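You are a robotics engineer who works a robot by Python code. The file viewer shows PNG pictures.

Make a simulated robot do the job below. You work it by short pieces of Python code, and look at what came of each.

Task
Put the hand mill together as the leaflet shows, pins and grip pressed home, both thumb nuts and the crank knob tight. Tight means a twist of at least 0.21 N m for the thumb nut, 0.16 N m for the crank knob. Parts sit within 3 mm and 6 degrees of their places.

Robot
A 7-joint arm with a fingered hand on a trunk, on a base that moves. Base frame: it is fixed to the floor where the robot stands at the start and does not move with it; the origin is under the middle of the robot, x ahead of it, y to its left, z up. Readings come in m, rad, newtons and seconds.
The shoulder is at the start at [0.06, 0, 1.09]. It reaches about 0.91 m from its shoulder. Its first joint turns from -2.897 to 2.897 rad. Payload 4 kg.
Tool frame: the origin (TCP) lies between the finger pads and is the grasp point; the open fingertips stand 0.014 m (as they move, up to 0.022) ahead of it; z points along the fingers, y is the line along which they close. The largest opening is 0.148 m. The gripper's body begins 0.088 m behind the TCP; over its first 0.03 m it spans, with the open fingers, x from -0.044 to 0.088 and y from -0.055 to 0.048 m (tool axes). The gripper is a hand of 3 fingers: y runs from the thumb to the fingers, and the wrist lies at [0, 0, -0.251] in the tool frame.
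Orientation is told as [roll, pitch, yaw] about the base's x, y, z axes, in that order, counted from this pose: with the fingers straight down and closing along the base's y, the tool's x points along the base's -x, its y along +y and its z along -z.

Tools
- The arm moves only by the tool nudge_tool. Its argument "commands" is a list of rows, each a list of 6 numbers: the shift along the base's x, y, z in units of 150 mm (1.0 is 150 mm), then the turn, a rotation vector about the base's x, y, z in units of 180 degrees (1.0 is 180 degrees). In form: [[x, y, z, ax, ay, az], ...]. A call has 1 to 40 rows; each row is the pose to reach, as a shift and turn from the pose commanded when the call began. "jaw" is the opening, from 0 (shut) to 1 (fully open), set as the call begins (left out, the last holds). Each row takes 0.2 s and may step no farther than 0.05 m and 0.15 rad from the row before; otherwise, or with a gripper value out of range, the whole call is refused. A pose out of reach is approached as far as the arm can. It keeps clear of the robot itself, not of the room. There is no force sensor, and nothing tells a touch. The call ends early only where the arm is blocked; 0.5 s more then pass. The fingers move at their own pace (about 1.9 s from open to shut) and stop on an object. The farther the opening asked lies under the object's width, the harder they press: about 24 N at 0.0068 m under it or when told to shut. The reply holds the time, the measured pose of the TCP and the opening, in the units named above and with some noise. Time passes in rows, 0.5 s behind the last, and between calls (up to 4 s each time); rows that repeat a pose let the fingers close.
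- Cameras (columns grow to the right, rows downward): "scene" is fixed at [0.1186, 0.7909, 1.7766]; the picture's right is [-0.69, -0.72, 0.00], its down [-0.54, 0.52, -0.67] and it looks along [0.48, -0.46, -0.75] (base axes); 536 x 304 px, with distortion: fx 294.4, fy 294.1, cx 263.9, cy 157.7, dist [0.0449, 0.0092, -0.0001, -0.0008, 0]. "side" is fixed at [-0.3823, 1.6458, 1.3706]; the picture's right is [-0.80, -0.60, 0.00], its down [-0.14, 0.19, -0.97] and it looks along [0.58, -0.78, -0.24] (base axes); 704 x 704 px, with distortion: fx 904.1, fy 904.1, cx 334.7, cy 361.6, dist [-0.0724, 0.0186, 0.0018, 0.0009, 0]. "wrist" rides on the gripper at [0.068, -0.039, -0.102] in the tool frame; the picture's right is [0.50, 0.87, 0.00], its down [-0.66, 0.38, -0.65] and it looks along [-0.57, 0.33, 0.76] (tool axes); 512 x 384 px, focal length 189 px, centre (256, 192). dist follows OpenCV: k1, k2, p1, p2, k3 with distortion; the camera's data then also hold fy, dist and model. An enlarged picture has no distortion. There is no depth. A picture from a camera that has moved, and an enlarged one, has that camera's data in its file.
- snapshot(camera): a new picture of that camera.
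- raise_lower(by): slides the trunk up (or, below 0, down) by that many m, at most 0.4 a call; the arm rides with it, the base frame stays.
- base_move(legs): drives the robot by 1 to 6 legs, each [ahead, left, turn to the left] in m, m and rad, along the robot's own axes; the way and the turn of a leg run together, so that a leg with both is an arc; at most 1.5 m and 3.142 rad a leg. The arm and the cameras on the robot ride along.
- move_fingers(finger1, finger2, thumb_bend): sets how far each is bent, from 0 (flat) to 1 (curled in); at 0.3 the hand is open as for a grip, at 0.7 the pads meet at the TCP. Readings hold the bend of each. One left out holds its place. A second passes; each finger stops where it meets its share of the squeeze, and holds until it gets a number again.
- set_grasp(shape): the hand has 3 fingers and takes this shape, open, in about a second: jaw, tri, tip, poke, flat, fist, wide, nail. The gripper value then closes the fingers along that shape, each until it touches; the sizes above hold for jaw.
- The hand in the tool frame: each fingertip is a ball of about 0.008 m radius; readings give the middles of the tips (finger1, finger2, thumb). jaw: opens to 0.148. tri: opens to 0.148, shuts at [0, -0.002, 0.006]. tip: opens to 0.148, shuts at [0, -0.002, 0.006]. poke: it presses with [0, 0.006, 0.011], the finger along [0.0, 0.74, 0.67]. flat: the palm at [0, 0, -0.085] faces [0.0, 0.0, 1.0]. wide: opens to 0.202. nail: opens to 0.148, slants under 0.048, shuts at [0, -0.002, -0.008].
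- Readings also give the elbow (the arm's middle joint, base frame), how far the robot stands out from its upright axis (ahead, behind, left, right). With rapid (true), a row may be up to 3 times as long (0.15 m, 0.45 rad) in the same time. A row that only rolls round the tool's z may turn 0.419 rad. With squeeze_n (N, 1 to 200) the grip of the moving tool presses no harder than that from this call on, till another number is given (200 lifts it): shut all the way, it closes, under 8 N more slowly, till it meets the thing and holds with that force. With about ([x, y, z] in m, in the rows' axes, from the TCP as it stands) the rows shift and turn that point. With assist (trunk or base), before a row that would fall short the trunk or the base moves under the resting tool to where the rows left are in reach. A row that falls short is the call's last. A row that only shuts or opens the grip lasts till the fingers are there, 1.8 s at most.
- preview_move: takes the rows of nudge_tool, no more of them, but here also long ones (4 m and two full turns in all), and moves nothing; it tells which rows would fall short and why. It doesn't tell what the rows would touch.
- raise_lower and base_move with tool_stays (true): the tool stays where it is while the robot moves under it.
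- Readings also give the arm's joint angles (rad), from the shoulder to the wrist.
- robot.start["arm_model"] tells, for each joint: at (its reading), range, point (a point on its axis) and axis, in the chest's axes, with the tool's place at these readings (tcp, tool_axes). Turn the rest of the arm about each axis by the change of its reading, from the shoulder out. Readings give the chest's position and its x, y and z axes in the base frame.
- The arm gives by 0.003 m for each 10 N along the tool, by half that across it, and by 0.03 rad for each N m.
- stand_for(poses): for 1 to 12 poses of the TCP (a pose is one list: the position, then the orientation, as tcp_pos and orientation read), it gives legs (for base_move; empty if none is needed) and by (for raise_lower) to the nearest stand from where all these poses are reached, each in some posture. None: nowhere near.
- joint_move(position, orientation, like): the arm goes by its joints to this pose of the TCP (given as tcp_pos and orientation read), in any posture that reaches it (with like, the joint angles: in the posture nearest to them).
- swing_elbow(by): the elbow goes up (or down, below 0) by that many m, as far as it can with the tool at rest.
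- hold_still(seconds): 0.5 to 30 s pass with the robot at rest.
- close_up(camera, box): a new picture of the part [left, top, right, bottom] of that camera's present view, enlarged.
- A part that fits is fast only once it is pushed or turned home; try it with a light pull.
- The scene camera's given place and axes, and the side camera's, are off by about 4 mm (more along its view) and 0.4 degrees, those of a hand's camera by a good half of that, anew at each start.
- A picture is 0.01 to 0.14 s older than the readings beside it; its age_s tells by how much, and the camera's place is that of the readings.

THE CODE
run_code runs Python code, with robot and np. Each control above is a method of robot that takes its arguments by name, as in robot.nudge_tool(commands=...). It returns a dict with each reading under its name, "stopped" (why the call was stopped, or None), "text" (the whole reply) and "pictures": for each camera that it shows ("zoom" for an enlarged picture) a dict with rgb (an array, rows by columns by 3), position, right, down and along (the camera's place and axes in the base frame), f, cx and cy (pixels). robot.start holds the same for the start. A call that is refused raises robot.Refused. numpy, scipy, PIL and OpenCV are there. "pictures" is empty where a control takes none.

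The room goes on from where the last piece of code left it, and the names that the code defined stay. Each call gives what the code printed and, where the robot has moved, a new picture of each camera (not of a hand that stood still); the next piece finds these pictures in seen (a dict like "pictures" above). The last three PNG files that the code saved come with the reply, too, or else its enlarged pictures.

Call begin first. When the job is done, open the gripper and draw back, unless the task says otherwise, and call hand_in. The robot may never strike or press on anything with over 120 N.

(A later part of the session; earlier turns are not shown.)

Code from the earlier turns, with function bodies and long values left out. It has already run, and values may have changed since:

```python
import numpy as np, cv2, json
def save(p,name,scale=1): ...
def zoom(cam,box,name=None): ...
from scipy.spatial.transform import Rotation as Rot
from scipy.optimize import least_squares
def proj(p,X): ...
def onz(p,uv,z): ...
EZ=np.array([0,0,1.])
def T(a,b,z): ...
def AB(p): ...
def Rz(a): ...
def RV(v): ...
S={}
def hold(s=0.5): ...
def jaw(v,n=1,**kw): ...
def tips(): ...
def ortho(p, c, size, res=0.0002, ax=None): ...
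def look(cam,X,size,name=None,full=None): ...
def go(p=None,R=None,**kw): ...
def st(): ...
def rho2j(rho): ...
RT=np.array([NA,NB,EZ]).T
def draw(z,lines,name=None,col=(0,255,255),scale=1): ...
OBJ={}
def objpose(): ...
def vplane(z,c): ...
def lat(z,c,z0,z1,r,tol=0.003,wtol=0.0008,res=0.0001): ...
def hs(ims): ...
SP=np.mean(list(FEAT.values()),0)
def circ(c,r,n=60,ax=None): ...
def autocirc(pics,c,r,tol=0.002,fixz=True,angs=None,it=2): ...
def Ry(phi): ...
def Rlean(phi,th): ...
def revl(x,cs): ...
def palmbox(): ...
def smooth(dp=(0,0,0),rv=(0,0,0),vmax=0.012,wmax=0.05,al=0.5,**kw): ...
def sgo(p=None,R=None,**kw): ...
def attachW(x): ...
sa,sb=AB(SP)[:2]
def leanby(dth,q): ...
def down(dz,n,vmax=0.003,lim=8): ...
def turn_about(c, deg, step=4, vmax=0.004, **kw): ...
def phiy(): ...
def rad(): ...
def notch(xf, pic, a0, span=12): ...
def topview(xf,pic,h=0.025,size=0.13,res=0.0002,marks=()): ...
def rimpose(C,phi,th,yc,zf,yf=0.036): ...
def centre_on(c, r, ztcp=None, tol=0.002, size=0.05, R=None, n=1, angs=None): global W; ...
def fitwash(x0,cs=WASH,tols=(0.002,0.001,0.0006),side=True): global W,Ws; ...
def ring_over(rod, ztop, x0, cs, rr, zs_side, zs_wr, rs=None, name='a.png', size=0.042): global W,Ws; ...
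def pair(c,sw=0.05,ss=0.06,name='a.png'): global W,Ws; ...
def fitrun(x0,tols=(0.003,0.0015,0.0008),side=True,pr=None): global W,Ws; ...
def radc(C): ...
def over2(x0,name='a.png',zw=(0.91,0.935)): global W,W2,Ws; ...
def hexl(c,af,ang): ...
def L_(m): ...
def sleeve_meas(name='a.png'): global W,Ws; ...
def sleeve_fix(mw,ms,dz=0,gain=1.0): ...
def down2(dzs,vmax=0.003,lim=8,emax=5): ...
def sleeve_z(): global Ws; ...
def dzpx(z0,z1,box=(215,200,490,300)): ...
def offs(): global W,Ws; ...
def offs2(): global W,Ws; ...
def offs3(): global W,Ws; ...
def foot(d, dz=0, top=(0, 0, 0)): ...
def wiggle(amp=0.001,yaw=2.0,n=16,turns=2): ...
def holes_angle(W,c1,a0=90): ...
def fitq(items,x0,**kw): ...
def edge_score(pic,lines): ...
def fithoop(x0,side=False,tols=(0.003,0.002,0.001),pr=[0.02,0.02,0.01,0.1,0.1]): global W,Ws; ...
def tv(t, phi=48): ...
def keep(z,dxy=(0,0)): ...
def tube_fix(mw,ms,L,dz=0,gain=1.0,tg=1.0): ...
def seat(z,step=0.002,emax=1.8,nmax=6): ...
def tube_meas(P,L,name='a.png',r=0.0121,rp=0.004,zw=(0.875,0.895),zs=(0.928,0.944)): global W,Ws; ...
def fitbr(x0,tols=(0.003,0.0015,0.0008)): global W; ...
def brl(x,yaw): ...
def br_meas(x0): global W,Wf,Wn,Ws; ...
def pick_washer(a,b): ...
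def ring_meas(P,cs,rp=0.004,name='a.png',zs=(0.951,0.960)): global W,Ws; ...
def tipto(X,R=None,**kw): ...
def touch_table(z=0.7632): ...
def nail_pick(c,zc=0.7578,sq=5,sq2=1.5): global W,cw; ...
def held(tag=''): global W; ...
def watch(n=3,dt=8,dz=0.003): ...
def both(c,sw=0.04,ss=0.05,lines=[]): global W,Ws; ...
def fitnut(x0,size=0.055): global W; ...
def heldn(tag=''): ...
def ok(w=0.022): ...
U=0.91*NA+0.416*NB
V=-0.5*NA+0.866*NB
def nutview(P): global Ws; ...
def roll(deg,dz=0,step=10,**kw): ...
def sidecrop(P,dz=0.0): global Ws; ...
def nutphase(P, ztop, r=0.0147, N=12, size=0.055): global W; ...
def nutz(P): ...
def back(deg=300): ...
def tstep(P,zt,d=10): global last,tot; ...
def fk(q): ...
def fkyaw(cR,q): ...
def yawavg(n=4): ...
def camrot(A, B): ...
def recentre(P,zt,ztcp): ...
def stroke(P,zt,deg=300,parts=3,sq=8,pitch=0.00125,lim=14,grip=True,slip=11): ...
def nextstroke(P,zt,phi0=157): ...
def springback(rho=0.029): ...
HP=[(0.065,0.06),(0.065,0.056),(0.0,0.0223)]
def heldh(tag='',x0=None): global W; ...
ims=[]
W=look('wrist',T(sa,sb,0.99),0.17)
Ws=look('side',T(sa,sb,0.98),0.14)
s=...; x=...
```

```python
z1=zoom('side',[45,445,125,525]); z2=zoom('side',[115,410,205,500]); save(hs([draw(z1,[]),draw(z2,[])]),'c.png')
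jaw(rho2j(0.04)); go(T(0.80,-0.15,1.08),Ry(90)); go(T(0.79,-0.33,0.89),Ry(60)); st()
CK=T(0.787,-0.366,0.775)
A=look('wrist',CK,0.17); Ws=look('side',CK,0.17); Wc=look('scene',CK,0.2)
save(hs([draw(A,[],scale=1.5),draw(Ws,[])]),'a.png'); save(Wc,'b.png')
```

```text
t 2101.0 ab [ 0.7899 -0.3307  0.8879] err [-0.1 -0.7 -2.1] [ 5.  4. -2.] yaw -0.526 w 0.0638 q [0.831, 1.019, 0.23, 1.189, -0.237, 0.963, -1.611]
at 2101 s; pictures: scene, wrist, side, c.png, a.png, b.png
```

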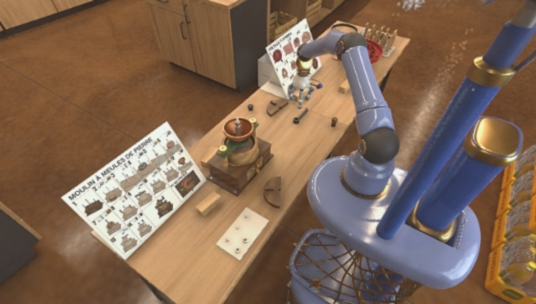

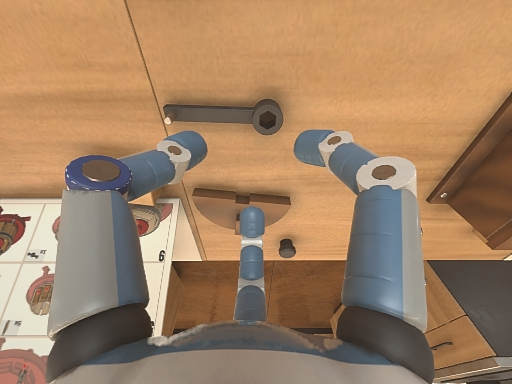

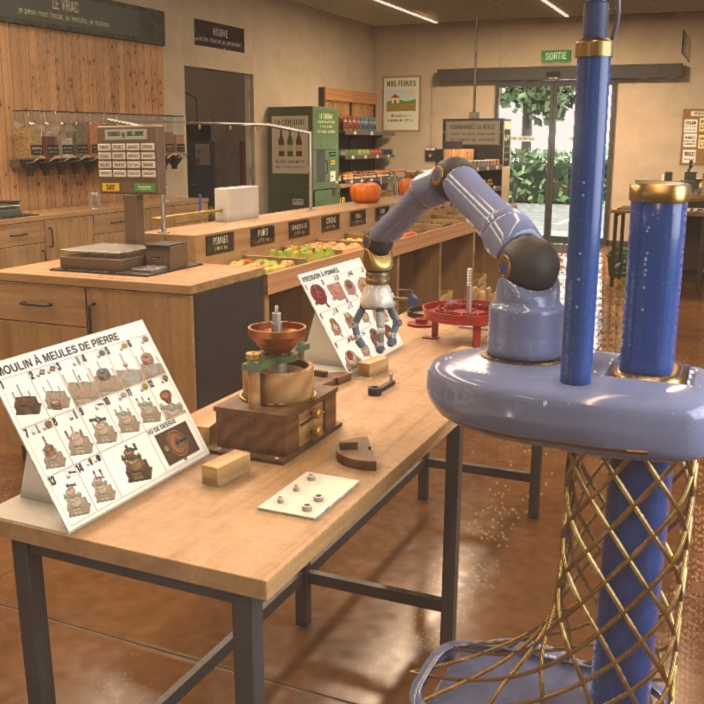

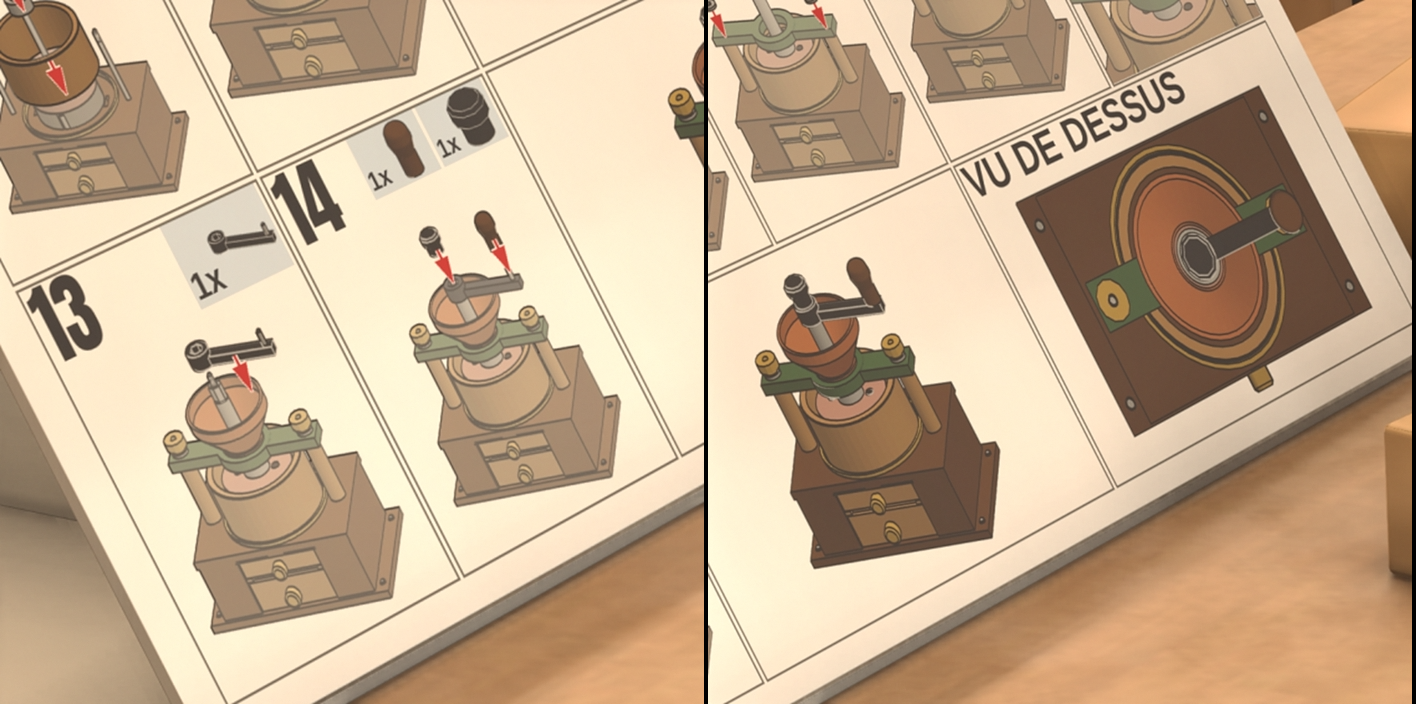

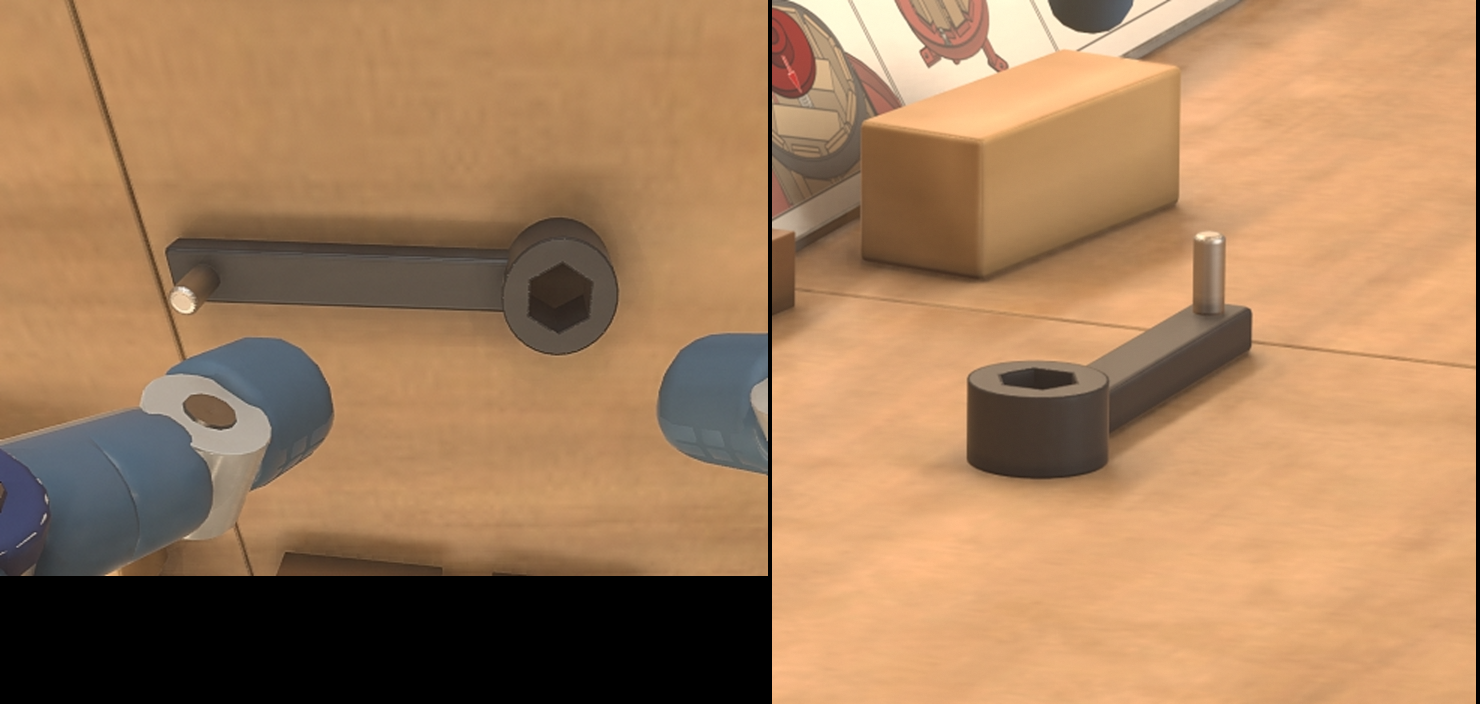

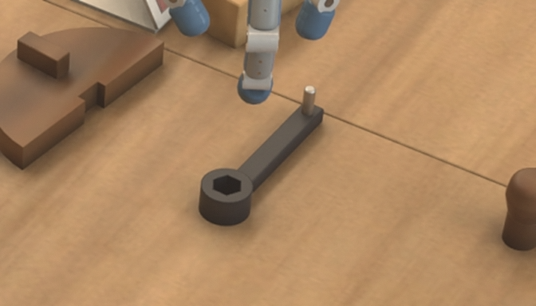

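```python
h0=onz(A,np.array([561,297])/1.5,0.7806); p0=onz(A,np.array([183,300])/1.5,0.791); print(AB(h0),AB(p0))
A=look('wrist',h0,0.06); A2=look('wrist',p0,0.05)
go(T(0.79,-0.32,0.88),Ry(-15)); go(T(0.79,-0.32,0.84),Ry(-92)); st()
B=look('wrist',h0,0.06); B2=look('wrist',p0,0.05)
hub,rh,q=autocirc([A,B],h0,0.017,tol=0.002,fixz=False); pin,rp,q2=autocirc([A2,B2],p0,0.0035,tol=0.002,fixz=False); print(AB(hub),rh,q,AB(pin),rp,q2)
save(hs([draw(A,[circ(hub,rh)]),draw(B,[circ(hub,rh)]),draw(B2,[circ(pin,rp)])]),'a.png')
```

```text
[ 0.7879 -0.3139  0.7806] [ 0.7849 -0.4189  0.791 ]
t 2106.4 ab [ 0.7901 -0.3203  0.8395] err [ 0.1 -0.3 -0.5] [ 4.  3. -0.] yaw -3.177 w 0.0638 q [0.506, 1.103, -0.332, 1.218, 0.386, 0.888, 0.7]
[ 0.789  -0.3152  0.7807] 0.016664496743275335 0.5359116022099447 [ 0.7853 -0.4191  0.7913] 0.0032243322894381665 0.6077348066298343
at 2106 s; pictures: scene, wrist, side, a.png
```

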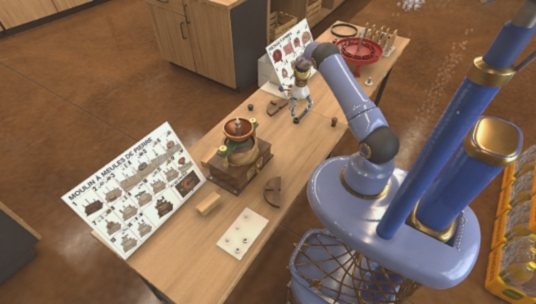

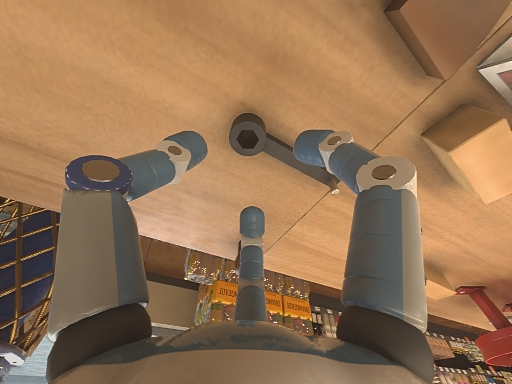

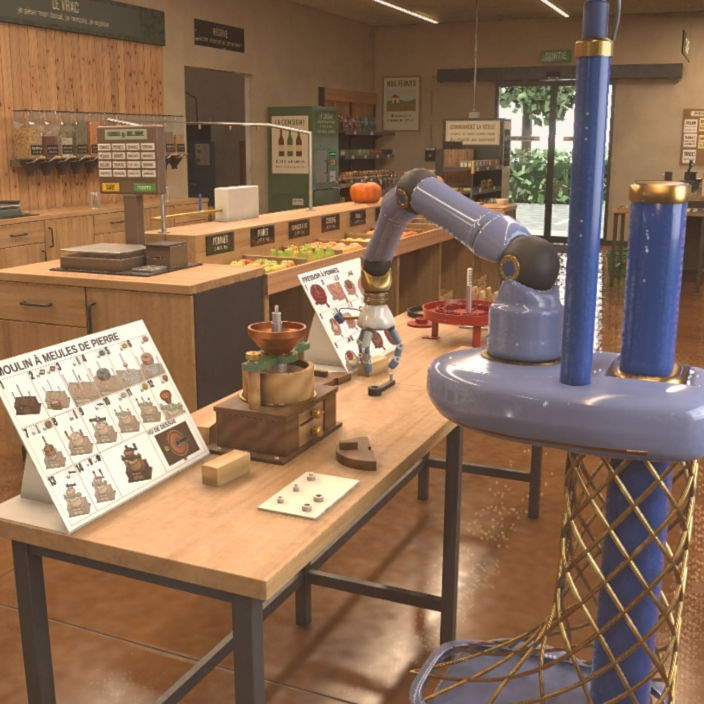

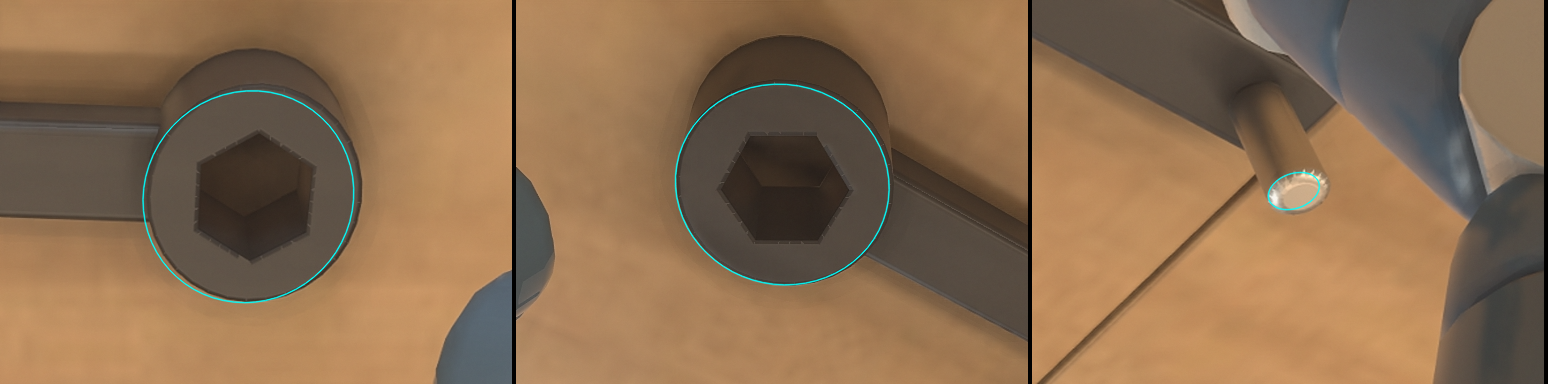

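```python
from scipy.ndimage import gaussian_filter1d as gf1
def seg(a,b,n=12): return np.linspace(np.array(a,float),np.array(b,float),n)
def cir(c,r,n=48,a0=0,a1=360): t=np.radians(np.linspace(a0,a1,n)); return np.array(c)+r*np.c_[np.cos(t),np.sin(t),0*t]
def hexm(z,af,ph=30): 
    t=np.radians(ph+60*np.arange(7)); P=np.c_[af/np.sqrt(3)*np.cos(t),af/np.sqrt(3)*np.sin(t),0*t+z]; return [seg(P[i]*0.9+P[i+1]*0.1,P[i]*0.1+P[i+1]*0.9,6) for i in range(6)]
def toW(x,L): return [(RT@(x[:3,None]+RV([x[3],x[4],0])@Rz(x[5])@l.T)).T for l in L]
def fitm(items,x0,tols=(0.002,0.001,0.0005),pr=(0.02,0.02,0.01,0.2,0.2,0.2),minG=2.0):
    x=np.array(x0,float); x00=x.copy()
    for tol in tols:
        obs=[]
        for pic,L in items:
            im=np.asarray(pic['rgb']).astype(np.float32); H,Wd=im.shape[:2]
            for l,lw in zip(L,toW(x,L)):
                uv=proj(pic,lw); t=np.gradient(uv,axis=0); t/=np.linalg.norm(t,axis=1)[:,None]+1e-9; n=np.c_[-t[:,1],t[:,0]]
                sc=pic['f']/np.linalg.norm(lw-np.array(pic['position']),axis=1).mean(); s=np.arange(-tol*sc-2,tol*sc+2.01,0.25)
                Q=(uv[:,None,:]+s[None,:,None]*n[:,None,:]).astype(np.float32); okk=((Q[...,0]>1)&(Q[...,0]<Wd-2)&(Q[...,1]>1)&(Q[...,1]<H-2)).all(1)
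                g=np.linalg.norm(gf1(cv2.remap(im,Q[...,0],Q[...,1],cv2.INTER_LINEAR),4,axis=1,order=1),axis=2)*4; i=g.argmax(1); okk&=(i>0)&(i<len(s)-1)&(g.max(1)>minG)
                if okk.any(): obs.append((pic,l[okk],(uv+s[i][:,None]*n)[okk],n[okk],sc))
        def f(y): return np.r_[np.concatenate([((proj(p_,toW(y,[l])[0])-u)*n).sum(1)/sc*1000 for p_,l,u,n,sc in obs]),(y-x00)/np.array(pr)*0.3]
        r=least_squares(f,x,loss='cauchy',f_scale=0.15,x_scale=[1e-3]*3+[1e-2]*3); x=r.x
    e=r.fun[:-6]; return x,(len(e),round(float((abs(e)<0.25).mean()),2))
CRH=[cir([0,0,0.02],0.017)]+hexm(0.02,0.0178)
CRA=[seg([0.02,0.008,0.010],[0.11,0.008,0.010],20),seg([0.02,-0.008,0.010],[0.11,-0.008,0.010],20),cir([0.104,0,0.0303],0.004,16)]
CR=CRH+CRA
jaw(rho2j(0.034)); Rg=Rlean(-92,4); sgo(hub+[0,0,0.03]-Rg[:,2]*0.006,Rg,vmax=0.01)
W=look('wrist',hub,0.06); W2=look('wrist',(hub+pin)/2,0.15)
xc,q=fitm([(W,CRH),(W2,CRA)],np.r_[AB(hub)-[0,0,0.02],0,0,np.radians(268)],pr=(0.02,0.02,0.001,0.01,0.01,0.1)); print(xc,np.degrees(xc[3:]),q)
save(hs([draw(W,toW(xc,CR),scale=1.45),draw(W2,toW(xc,CR),scale=1.45)]),'a.png'); st()
```

```text
[ 0.7882 -0.3167  0.7596 -0.0151 -0.0173  4.6852] [ -0.8672  -0.9917 268.4411] (137, 0.59)
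t 2108.4 ab [ 0.7893 -0.3153  0.8175] err [ 0.3 -0.5  0.9] [-5. -2.  3.] yaw -3.173 w 0.0513 q [0.449, 1.112, -0.353, 1.3, 0.379, 0.747, 0.728]
at 2108 s; pictures: scene, wrist, side, a.png
```

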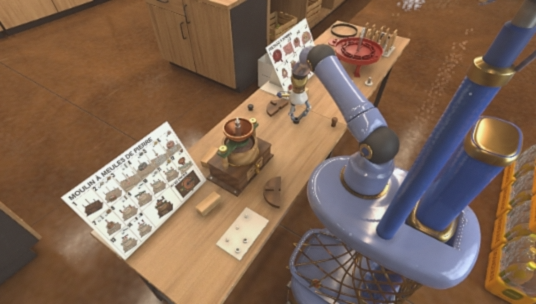

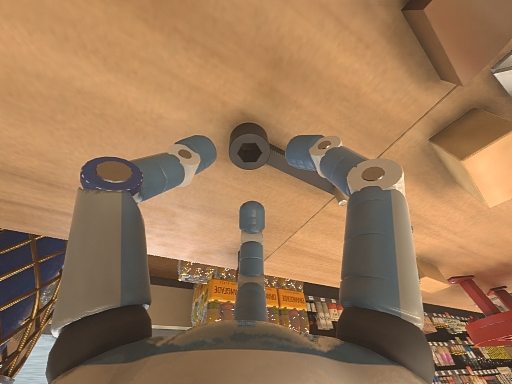

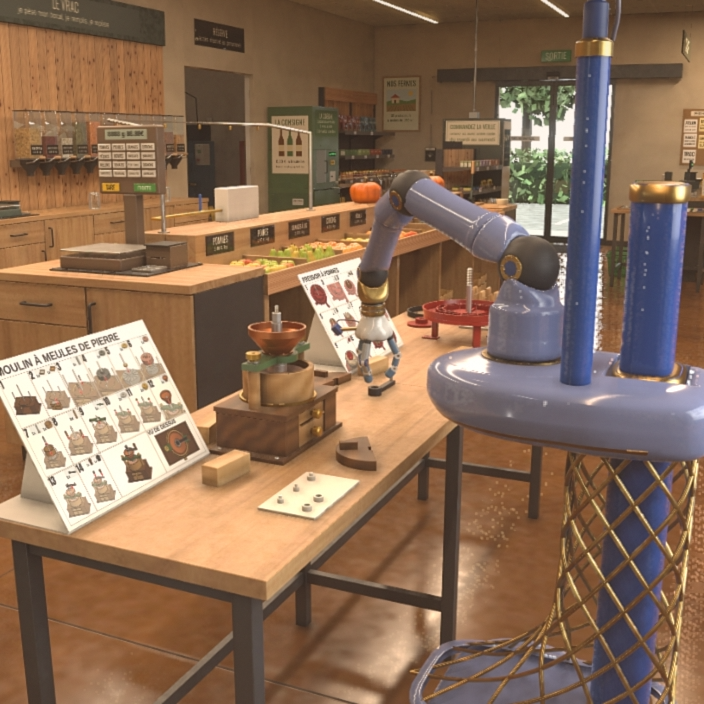

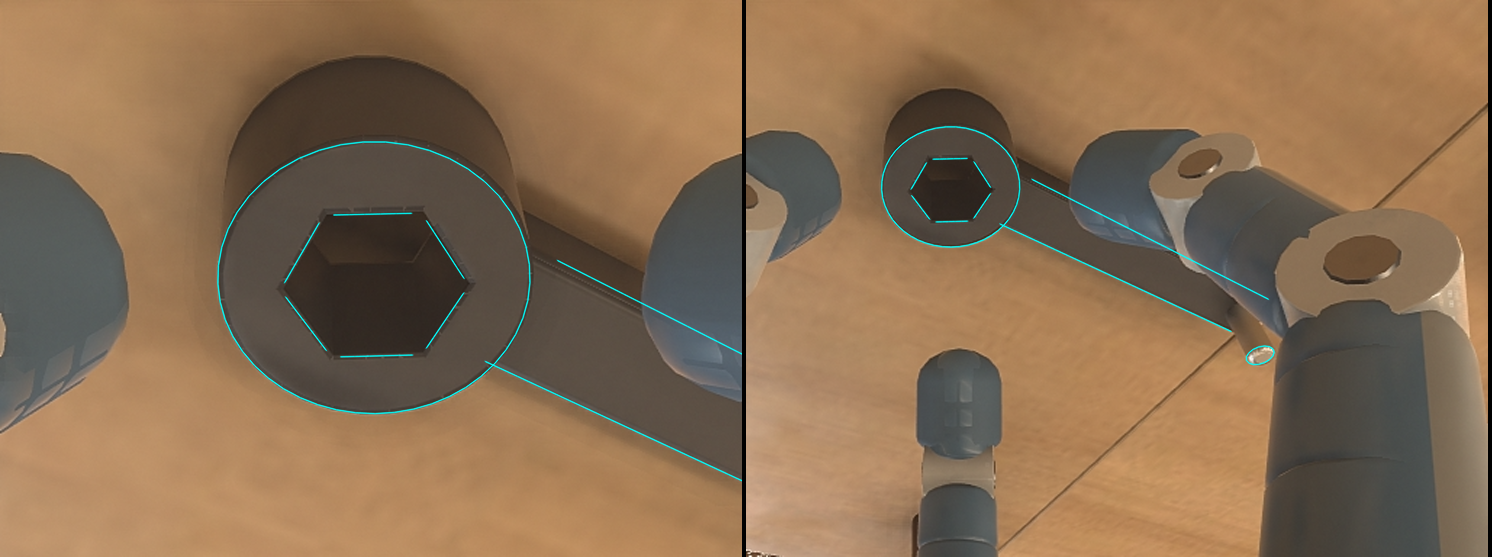

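```python
hb=RT@xc[:3]; hb[2]=0.7606; Rg=Rlean(np.degrees(xc[5])-360,4)
sgo(hb+[0,0,0.024]-Rg[:,2]*0.006,Rg,vmax=0.006,al=0.3)
CRH=[cir([0,0,0.02],0.017),cir([0,0,0],0.017,24,60,180)]+hexm(0.02,0.0178)
def crank_fit(x0,pr=(0.02,0.02,0.01,0.2,0.2,0.2),tols=(0.002,0.001,0.0005),arm=True):
    global W,W2
    o=toW(x0,[np.array([[0,0,0.013],[0.06,0,0.015]])])[0]; W=look('wrist',o[0],0.06); W2=look('wrist',o[1],0.14)
    return fitm([(W,CRH)]+([(W2,CRA)] if arm else []),x0,pr=pr,tols=tols)
x,q=crank_fit(np.r_[AB(hb),0,0,xc[5]],pr=(0.02,0.02,0.001,0.005,0.005,0.1),arm=False); print(x,np.degrees(x[3:]),q)
hb=RT@x[:3]; hb[2]=0.7606; d=hb+[0,0,0.0125]-(W['mp']+W['mR'][:,2]*0.006); print(AB(d)); smooth(d,vmax=0.003,al=0); st()
x,q=crank_fit(np.r_[AB(hb),0,0,xc[5]],pr=(0.02,0.02,0.001,0.005,0.005,0.1),arm=False); print(x,np.degrees(x[3:]),q,AB(RT@x[:3]-(W['mp']+W['mR'][:,2]*0.006)))
CRA=[seg([0.02,-0.008,0.012],[0.11,-0.008,0.012],20),seg([0.02,0.008,0.0],[0.11,0.008,0.0],20),cir([0.104,0,0.0303],0.004,16)]
save(hs([draw(W,toW(x,CRH+CRA),scale=1.45),draw(W2,toW(x,CRH+CRA),scale=1.45)]),'a.png'); Ws=look('side',hb+[0,0,0.02],0.12,'b.png')
```

```text
[ 0.7894 -0.3157  0.7602  0.0013 -0.0163  4.6697] [  0.0749  -0.9355 267.5514] (108, 0.69)
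[ 0.0011  0.001  -0.0109]
t 2111.7 ab [ 0.7892 -0.3156  0.7801] err [-0.1 -0.4  0.6] [ 4.  4. -4.] yaw -3.174 w 0.0513 q [0.464, 1.199, -0.337, 1.246, 0.389, 0.721, 0.728]
[ 0.7888 -0.3158  0.7607  0.0015 -0.0246  4.6913] [  0.0837  -1.4068 268.793 ] (108, 0.78) [-0.0004  0.0003 -0.0134]
at 2112 s; pictures: scene, wrist, side, a.png, b.png
```

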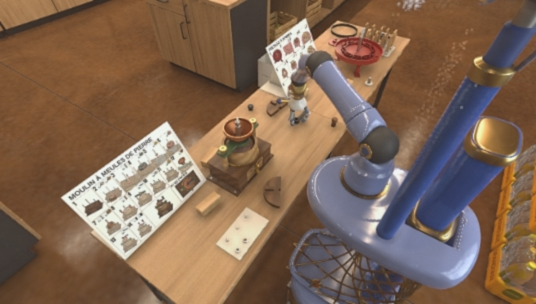

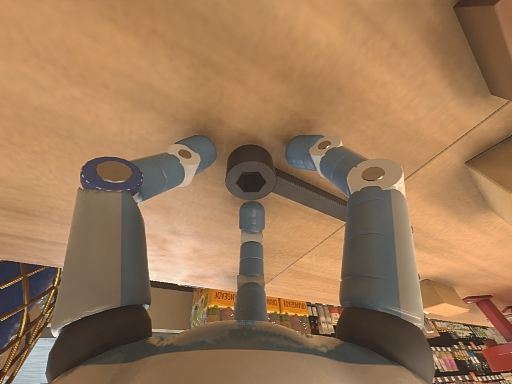

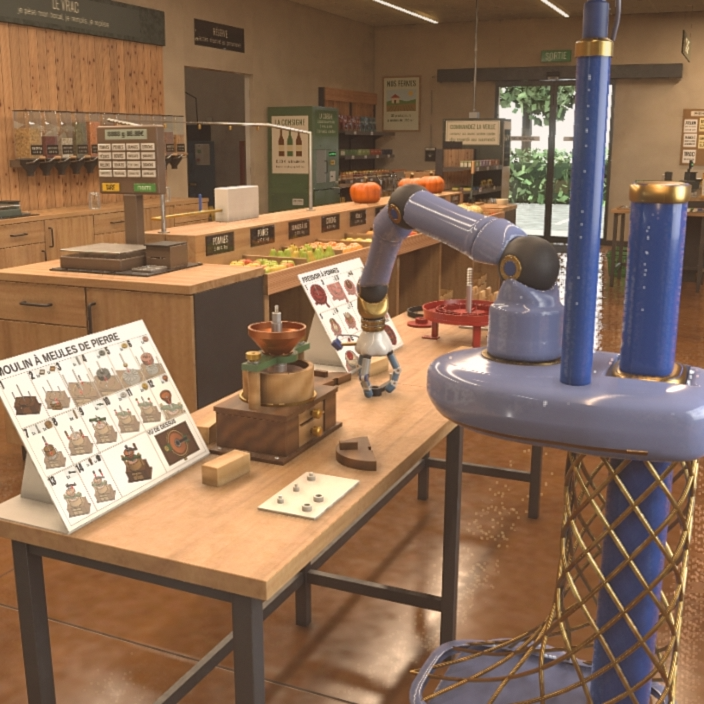

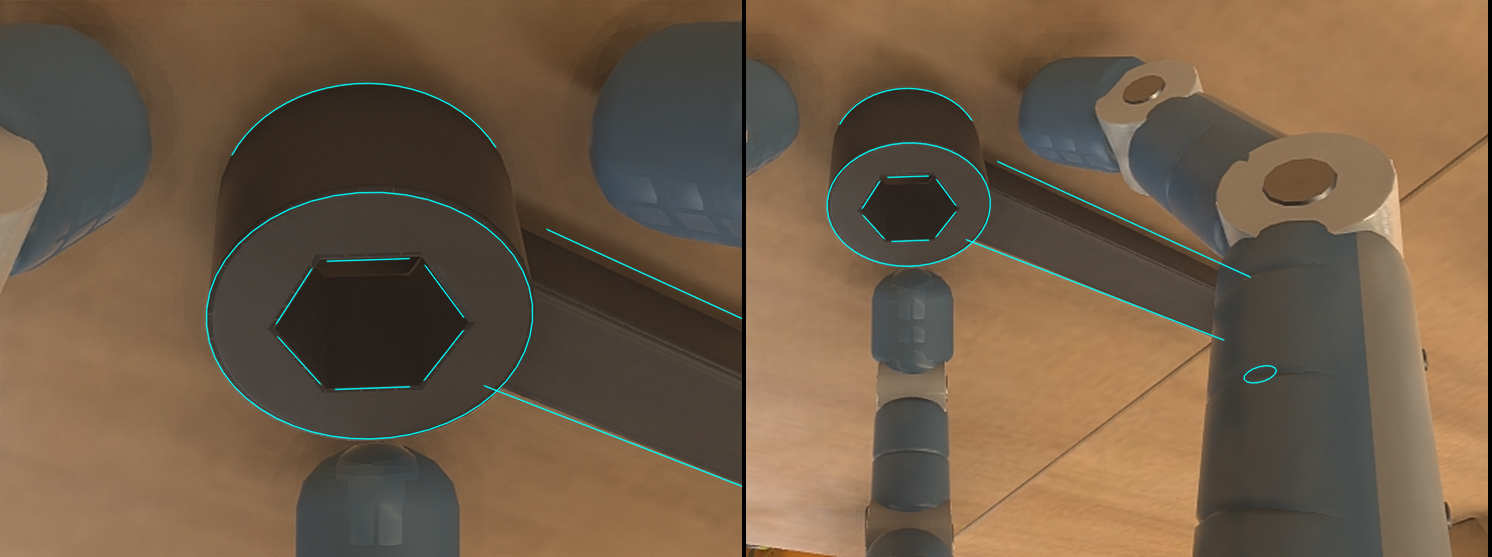

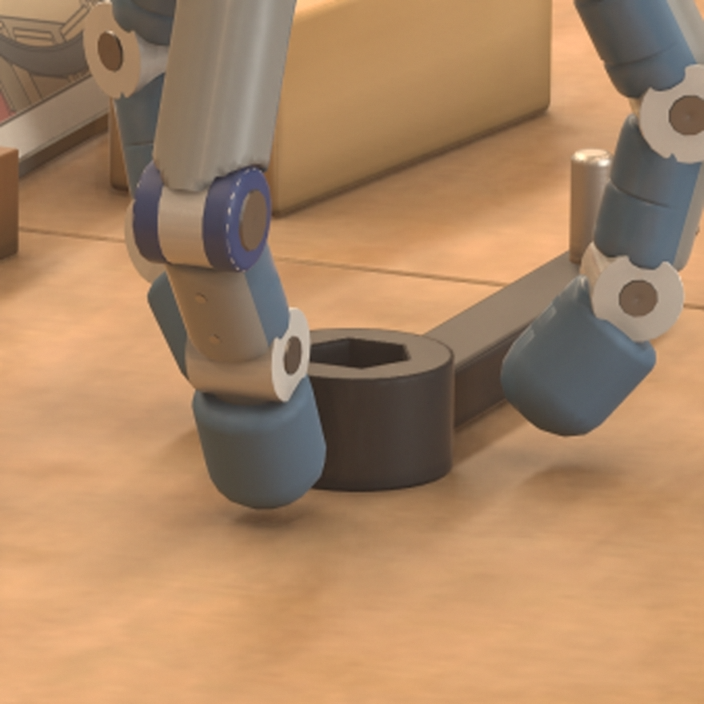

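```python
CRA=[seg([0.02,-0.008,0.012],[0.075,-0.008,0.012],20),seg([0.02,0.0075,0.0008],[0.07,0.0075,0.0008],20)]
smooth((0,0,-0.0012),al=0); xb,q=crank_fit(np.r_[AB(hb),0,0,np.radians(268.4)]); print('level ref',xb[:3],np.degrees(xb[3:]),q)
jaw(0,squeeze_n=200); hold(); print(tips().ravel(),S['grip_width'])
x,q=crank_fit(xb); print('gripped',x[:3],np.degrees(x[3:]),q); attachW(x)
def heldc(tag=''):
    o=objpose(); Ro=RV(o[3:]); z=Ro[:,2]; rv=np.cross([0,0,1],z); yaw=Rot.from_matrix(RV(-rv)@Ro).as_rotvec()[2]
    x0=np.r_[AB(S['mp']+S['mR']@OBJ['p']),rv[:2],yaw]; x,q=crank_fit(x0); p=W['mR'].T@(RT@x[:3]-W['mp'])
    print(tag,x[:3].round(4),np.degrees(x[3:]).round(2),q,'held',(p*1e3).round(2),'w',S['grip_width']); return x,p
smooth((0,0,0.008),vmax=0.003,al=0); x,p=heldc('lift'); attachW(x)
hold(6); x,p=heldc('6s'); attachW(x); hold(6); x,p=heldc('12s'); attachW(x)
save(hs([draw(W,toW(x,CRH+CRA),scale=1.45),draw(W2,toW(x,CRH+CRA),scale=1.45)]),'a.png'); Ws=look('side',hb+[0,0,0.02],0.12,'b.png')
```

```text
level ref [ 0.7884 -0.3148  0.7607] [  0.8559  -1.1856 267.6335] (147, 0.67)
[ 0.0168  0.0096  0.0057 -0.0189  0.0111  0.0046  0.0003 -0.0203  0.0046] 0.0263
gripped [ 0.7877 -0.3159  0.7606] [  0.4198  -1.3354 268.9372] (139, 0.65)
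lift [ 0.7874 -0.3155  0.7677] [  2.39  -0.91 -90.97] (137, 0.63) held [-1.37 -0.43 17.51] w 0.0264
6s [ 0.7874 -0.3154  0.7675] [  2.24  -0.79 -90.85] (137, 0.66) held [-1.32 -0.5  17.51] w 0.0265
12s [ 0.7874 -0.3151  0.7674] [  1.62  -0.81 -91.  ] (137, 0.65) held [-1.37 -0.79 17.59] w 0.0262
at 2128 s; pictures: scene, wrist, side, a.png, b.png
```

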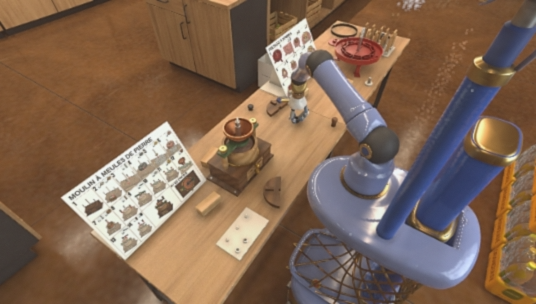

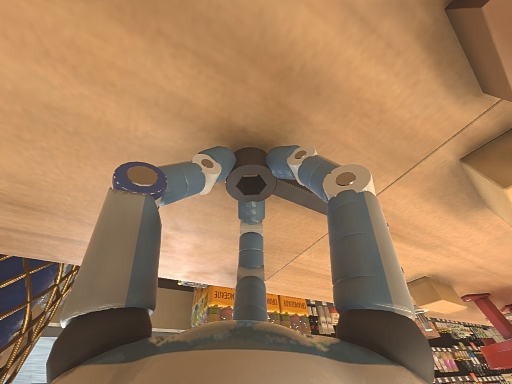

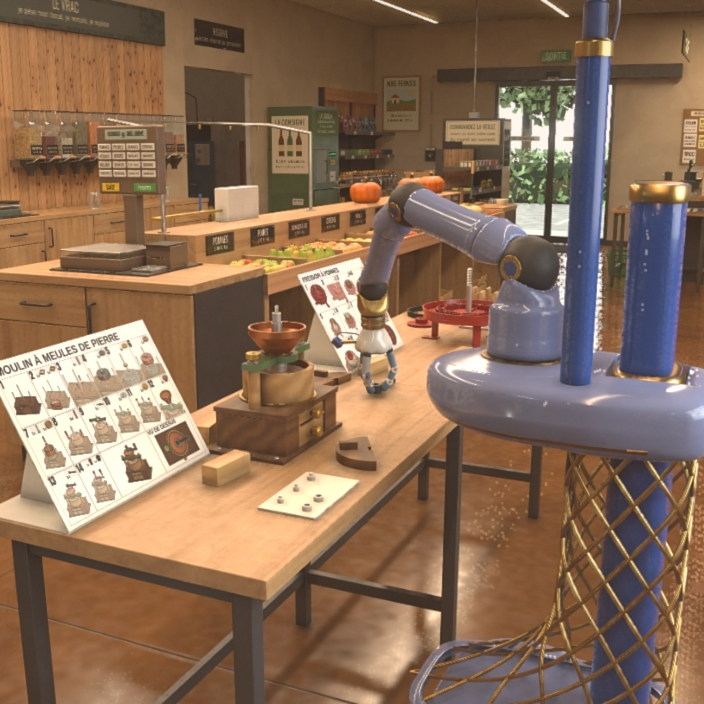

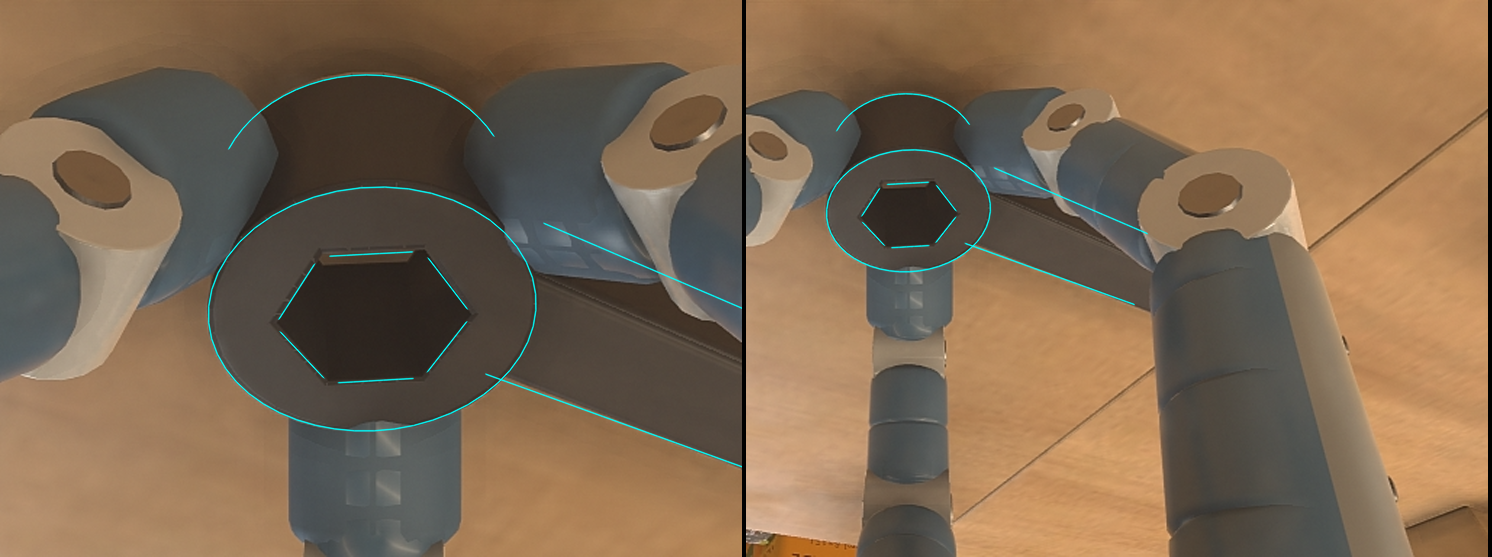

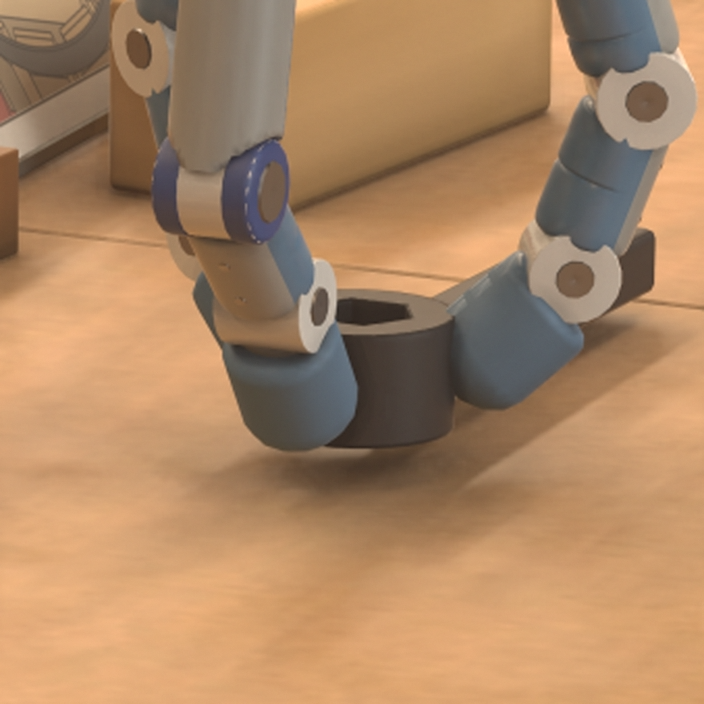

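```python
def sputc(a,b,z,yaw,ta=0.,tb=0.,**kw):
    R=RT@RV([ta,tb,0])@Rz(np.radians(yaw))@OBJ['R'].T; return sgo(T(a,b,z)-R@OBJ['p'],R,**kw)
bias=np.radians([0.5,-1.2]); x[3:5]-=bias; attachW(x)
sputc(0.789,-0.30,0.86,270,vmax=0.010); ok(); x,p=heldc('a')
sputc(0.80,-0.18,1.07,272,vmax=0.014); ok(); x,p=heldc('b')
assert np.linalg.norm(p-OBJ['p'])<0.003
sputc(sa,sb,1.07,273,vmax=0.014); ok(); sputc(sa,sb,1.053,273,vmax=0.006); x,p=heldc('c'); st()
Ws=look('side',T(sa,sb,1.05),0.08); save(hs([draw(W,toW(x,CRH+CRA),scale=1.5),draw(Ws,toW(x,CRH+CRA))]),'a.png')
```

```text
a [ 0.7895 -0.2994  0.8611] [  0.62  -1.08 -89.96] (134, 0.6) held [-0.75 -1.07 17.01] w 0.0262
b [ 0.7995 -0.1799  1.0695] [  0.19  -1.29 -89.05] (138, 0.59) held [-0.83 -1.12 17.29] w 0.0261
c [0.8427 0.0922 1.0537] [  0.82  -0.71 -87.08] (138, 0.65) held [-1.05 -1.04 17.26] w 0.0262
t 2145.0 ab [0.8437 0.0926 1.071 ] err [0.8 1.1 0.4] [ 2. -1. -1.] yaw -3.105 w 0.0262 q [-0.405, 0.541, -0.401, 1.496, 0.133, 1.141, 1.543]
at 2145 s; pictures: scene, wrist, side, a.png
```

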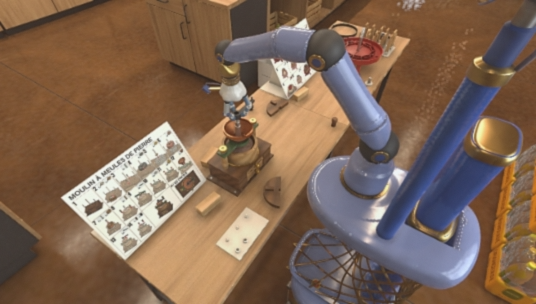

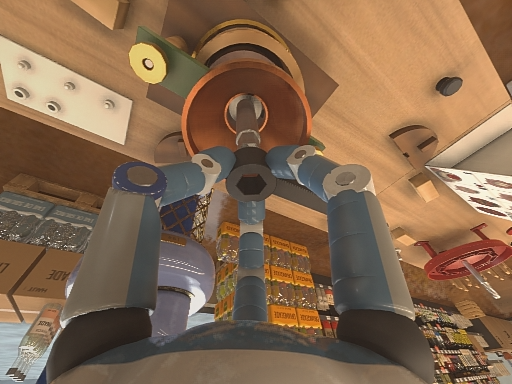

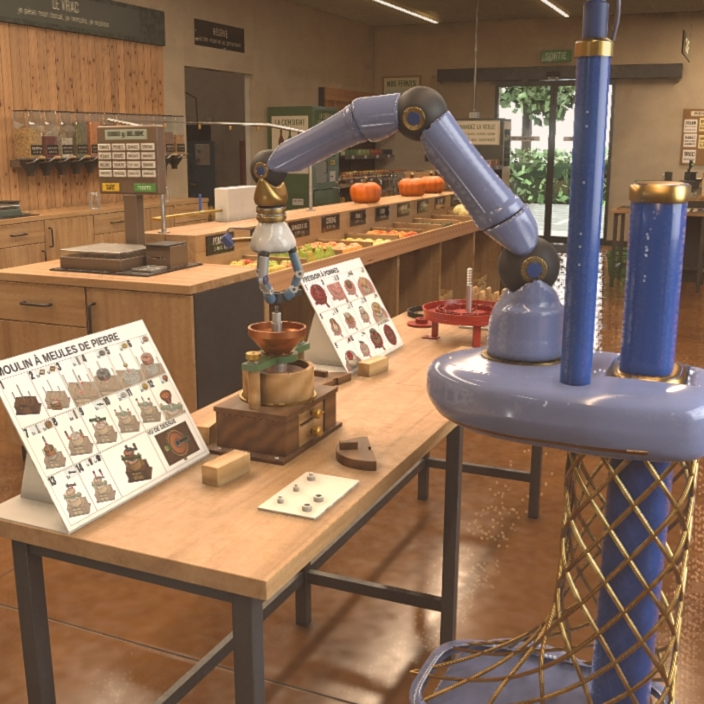

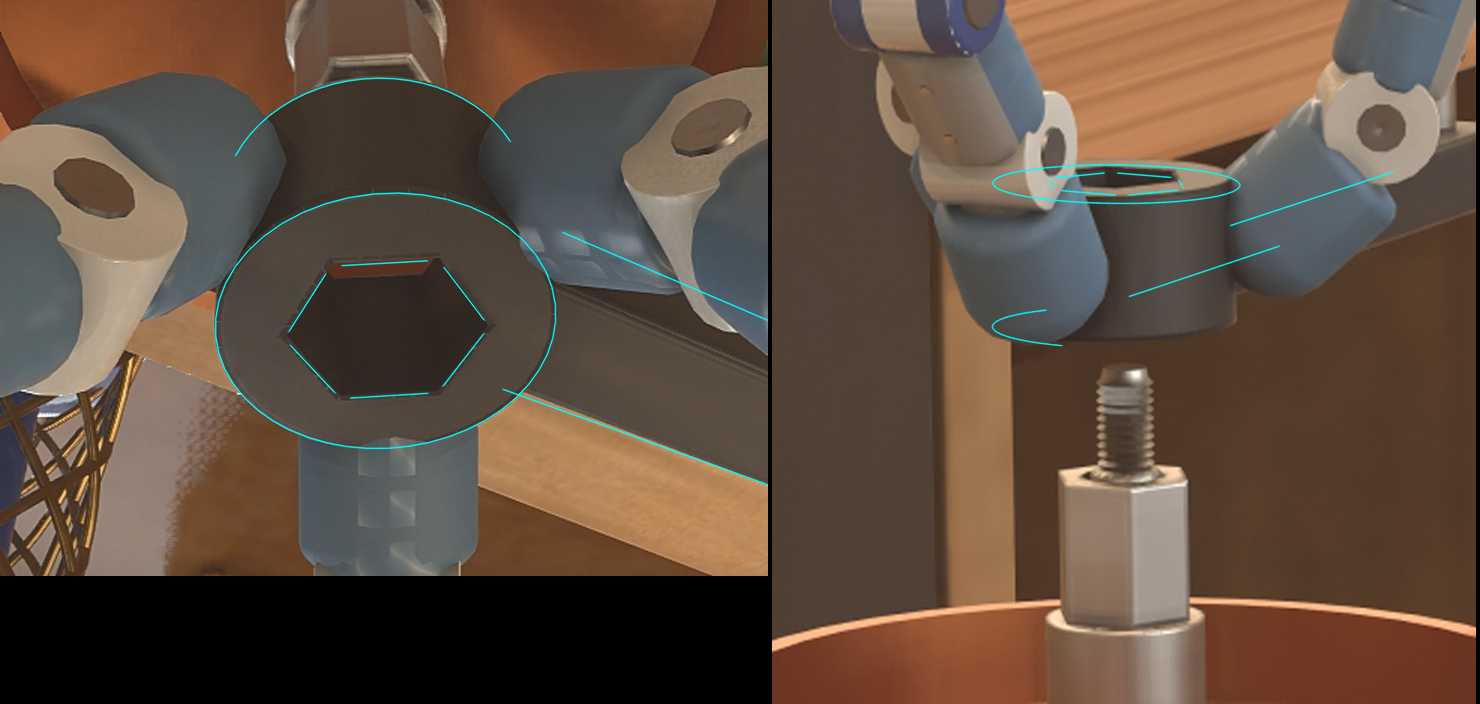

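```python
def crank_meas(name='a.png'):
    global Ws,W3
    x,p=heldc(); c=RT@x[:3]; W3=look('wrist',T(sa,sb,1.02),0.06); Ws=look('side',T(sa,sb,1.035),0.07)
    zt=min(x[2]-0.003,1.031)
    hx=lat(Ws,SP,1.016,max(zt,1.0165),0.0088,tol=0.002,wtol=0.0006) if zt>1.017 else lat(Ws,SP,1.004,1.010,0.011,tol=0.002,wtol=0.0005)
    tw=lat(W3,SP,1.003,1.011,0.011,tol=0.003,wtol=0.0005); ts=lat(Ws,SP,1.004,1.011,0.011,tol=0.002,wtol=0.0005)
    # hub's right silhouette in the side view
    e,d,D=vplane(Ws,c); im,X=ortho(Ws,np.r_[c[:2],x[2]+0.004]+e*0.017,(0.008,0.003),0.0001,(e,-EZ)); g=np.linalg.norm(gf1(im.astype(np.float32).mean(0),1.5,axis=0,order=1),axis=1); xr=X[0][g.argmax()]@e-0.017
    ds=hx['val']-xr; dw=tw['val']-c@tw['e']; d=np.linalg.solve(np.array([e[:2],tw['e'][:2]]),[ds,dw])
    print('need side',round(ds*1e3,2),'wrist',round(dw*1e3,2),'->',(AB(np.r_[d,0])*1e3).round(2),'r',round(hx['r']*1e3,2),round(tw['r']*1e3,2),'tube-hex',round((ts['val']-hx['val'])*1e3,2))
    save(hs([draw(W3,toW(x,CRH)+L_(tw),scale=1.5),draw(Ws,L_(hx)+L_(ts)+[np.array([np.r_[c[:2],z_]+e*(xr+0.017-c@e) for z_ in (x[2],x[2]+0.008)])])]),name); return x,np.r_[d,0]
smooth(-0.0013*U+[0,0,-0.017],(0,0,np.radians(1.4)),vmax=0.004,al=0); x,d=crank_meas(); st()
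```

```text
[0.8407 0.0908 1.0368] [  0.71  -0.76 -85.57] (138, 0.6) held [-0.89 -1.06 17.19] w 0.0262
need side -0.81 wrist -0.53 -> [0.91 0.02 0.  ] r 8.94 10.97 tube-hex 0.05
t 2146.4 ab [0.8415 0.0913 1.054 ] err [-0.5 -0.3  0.2] [-2.  3.  1.] yaw -3.079 w 0.0262 q [-0.401, 0.555, -0.393, 1.527, 0.131, 1.096, 1.517]
at 2146 s; pictures: scene, wrist, side, a.png
```

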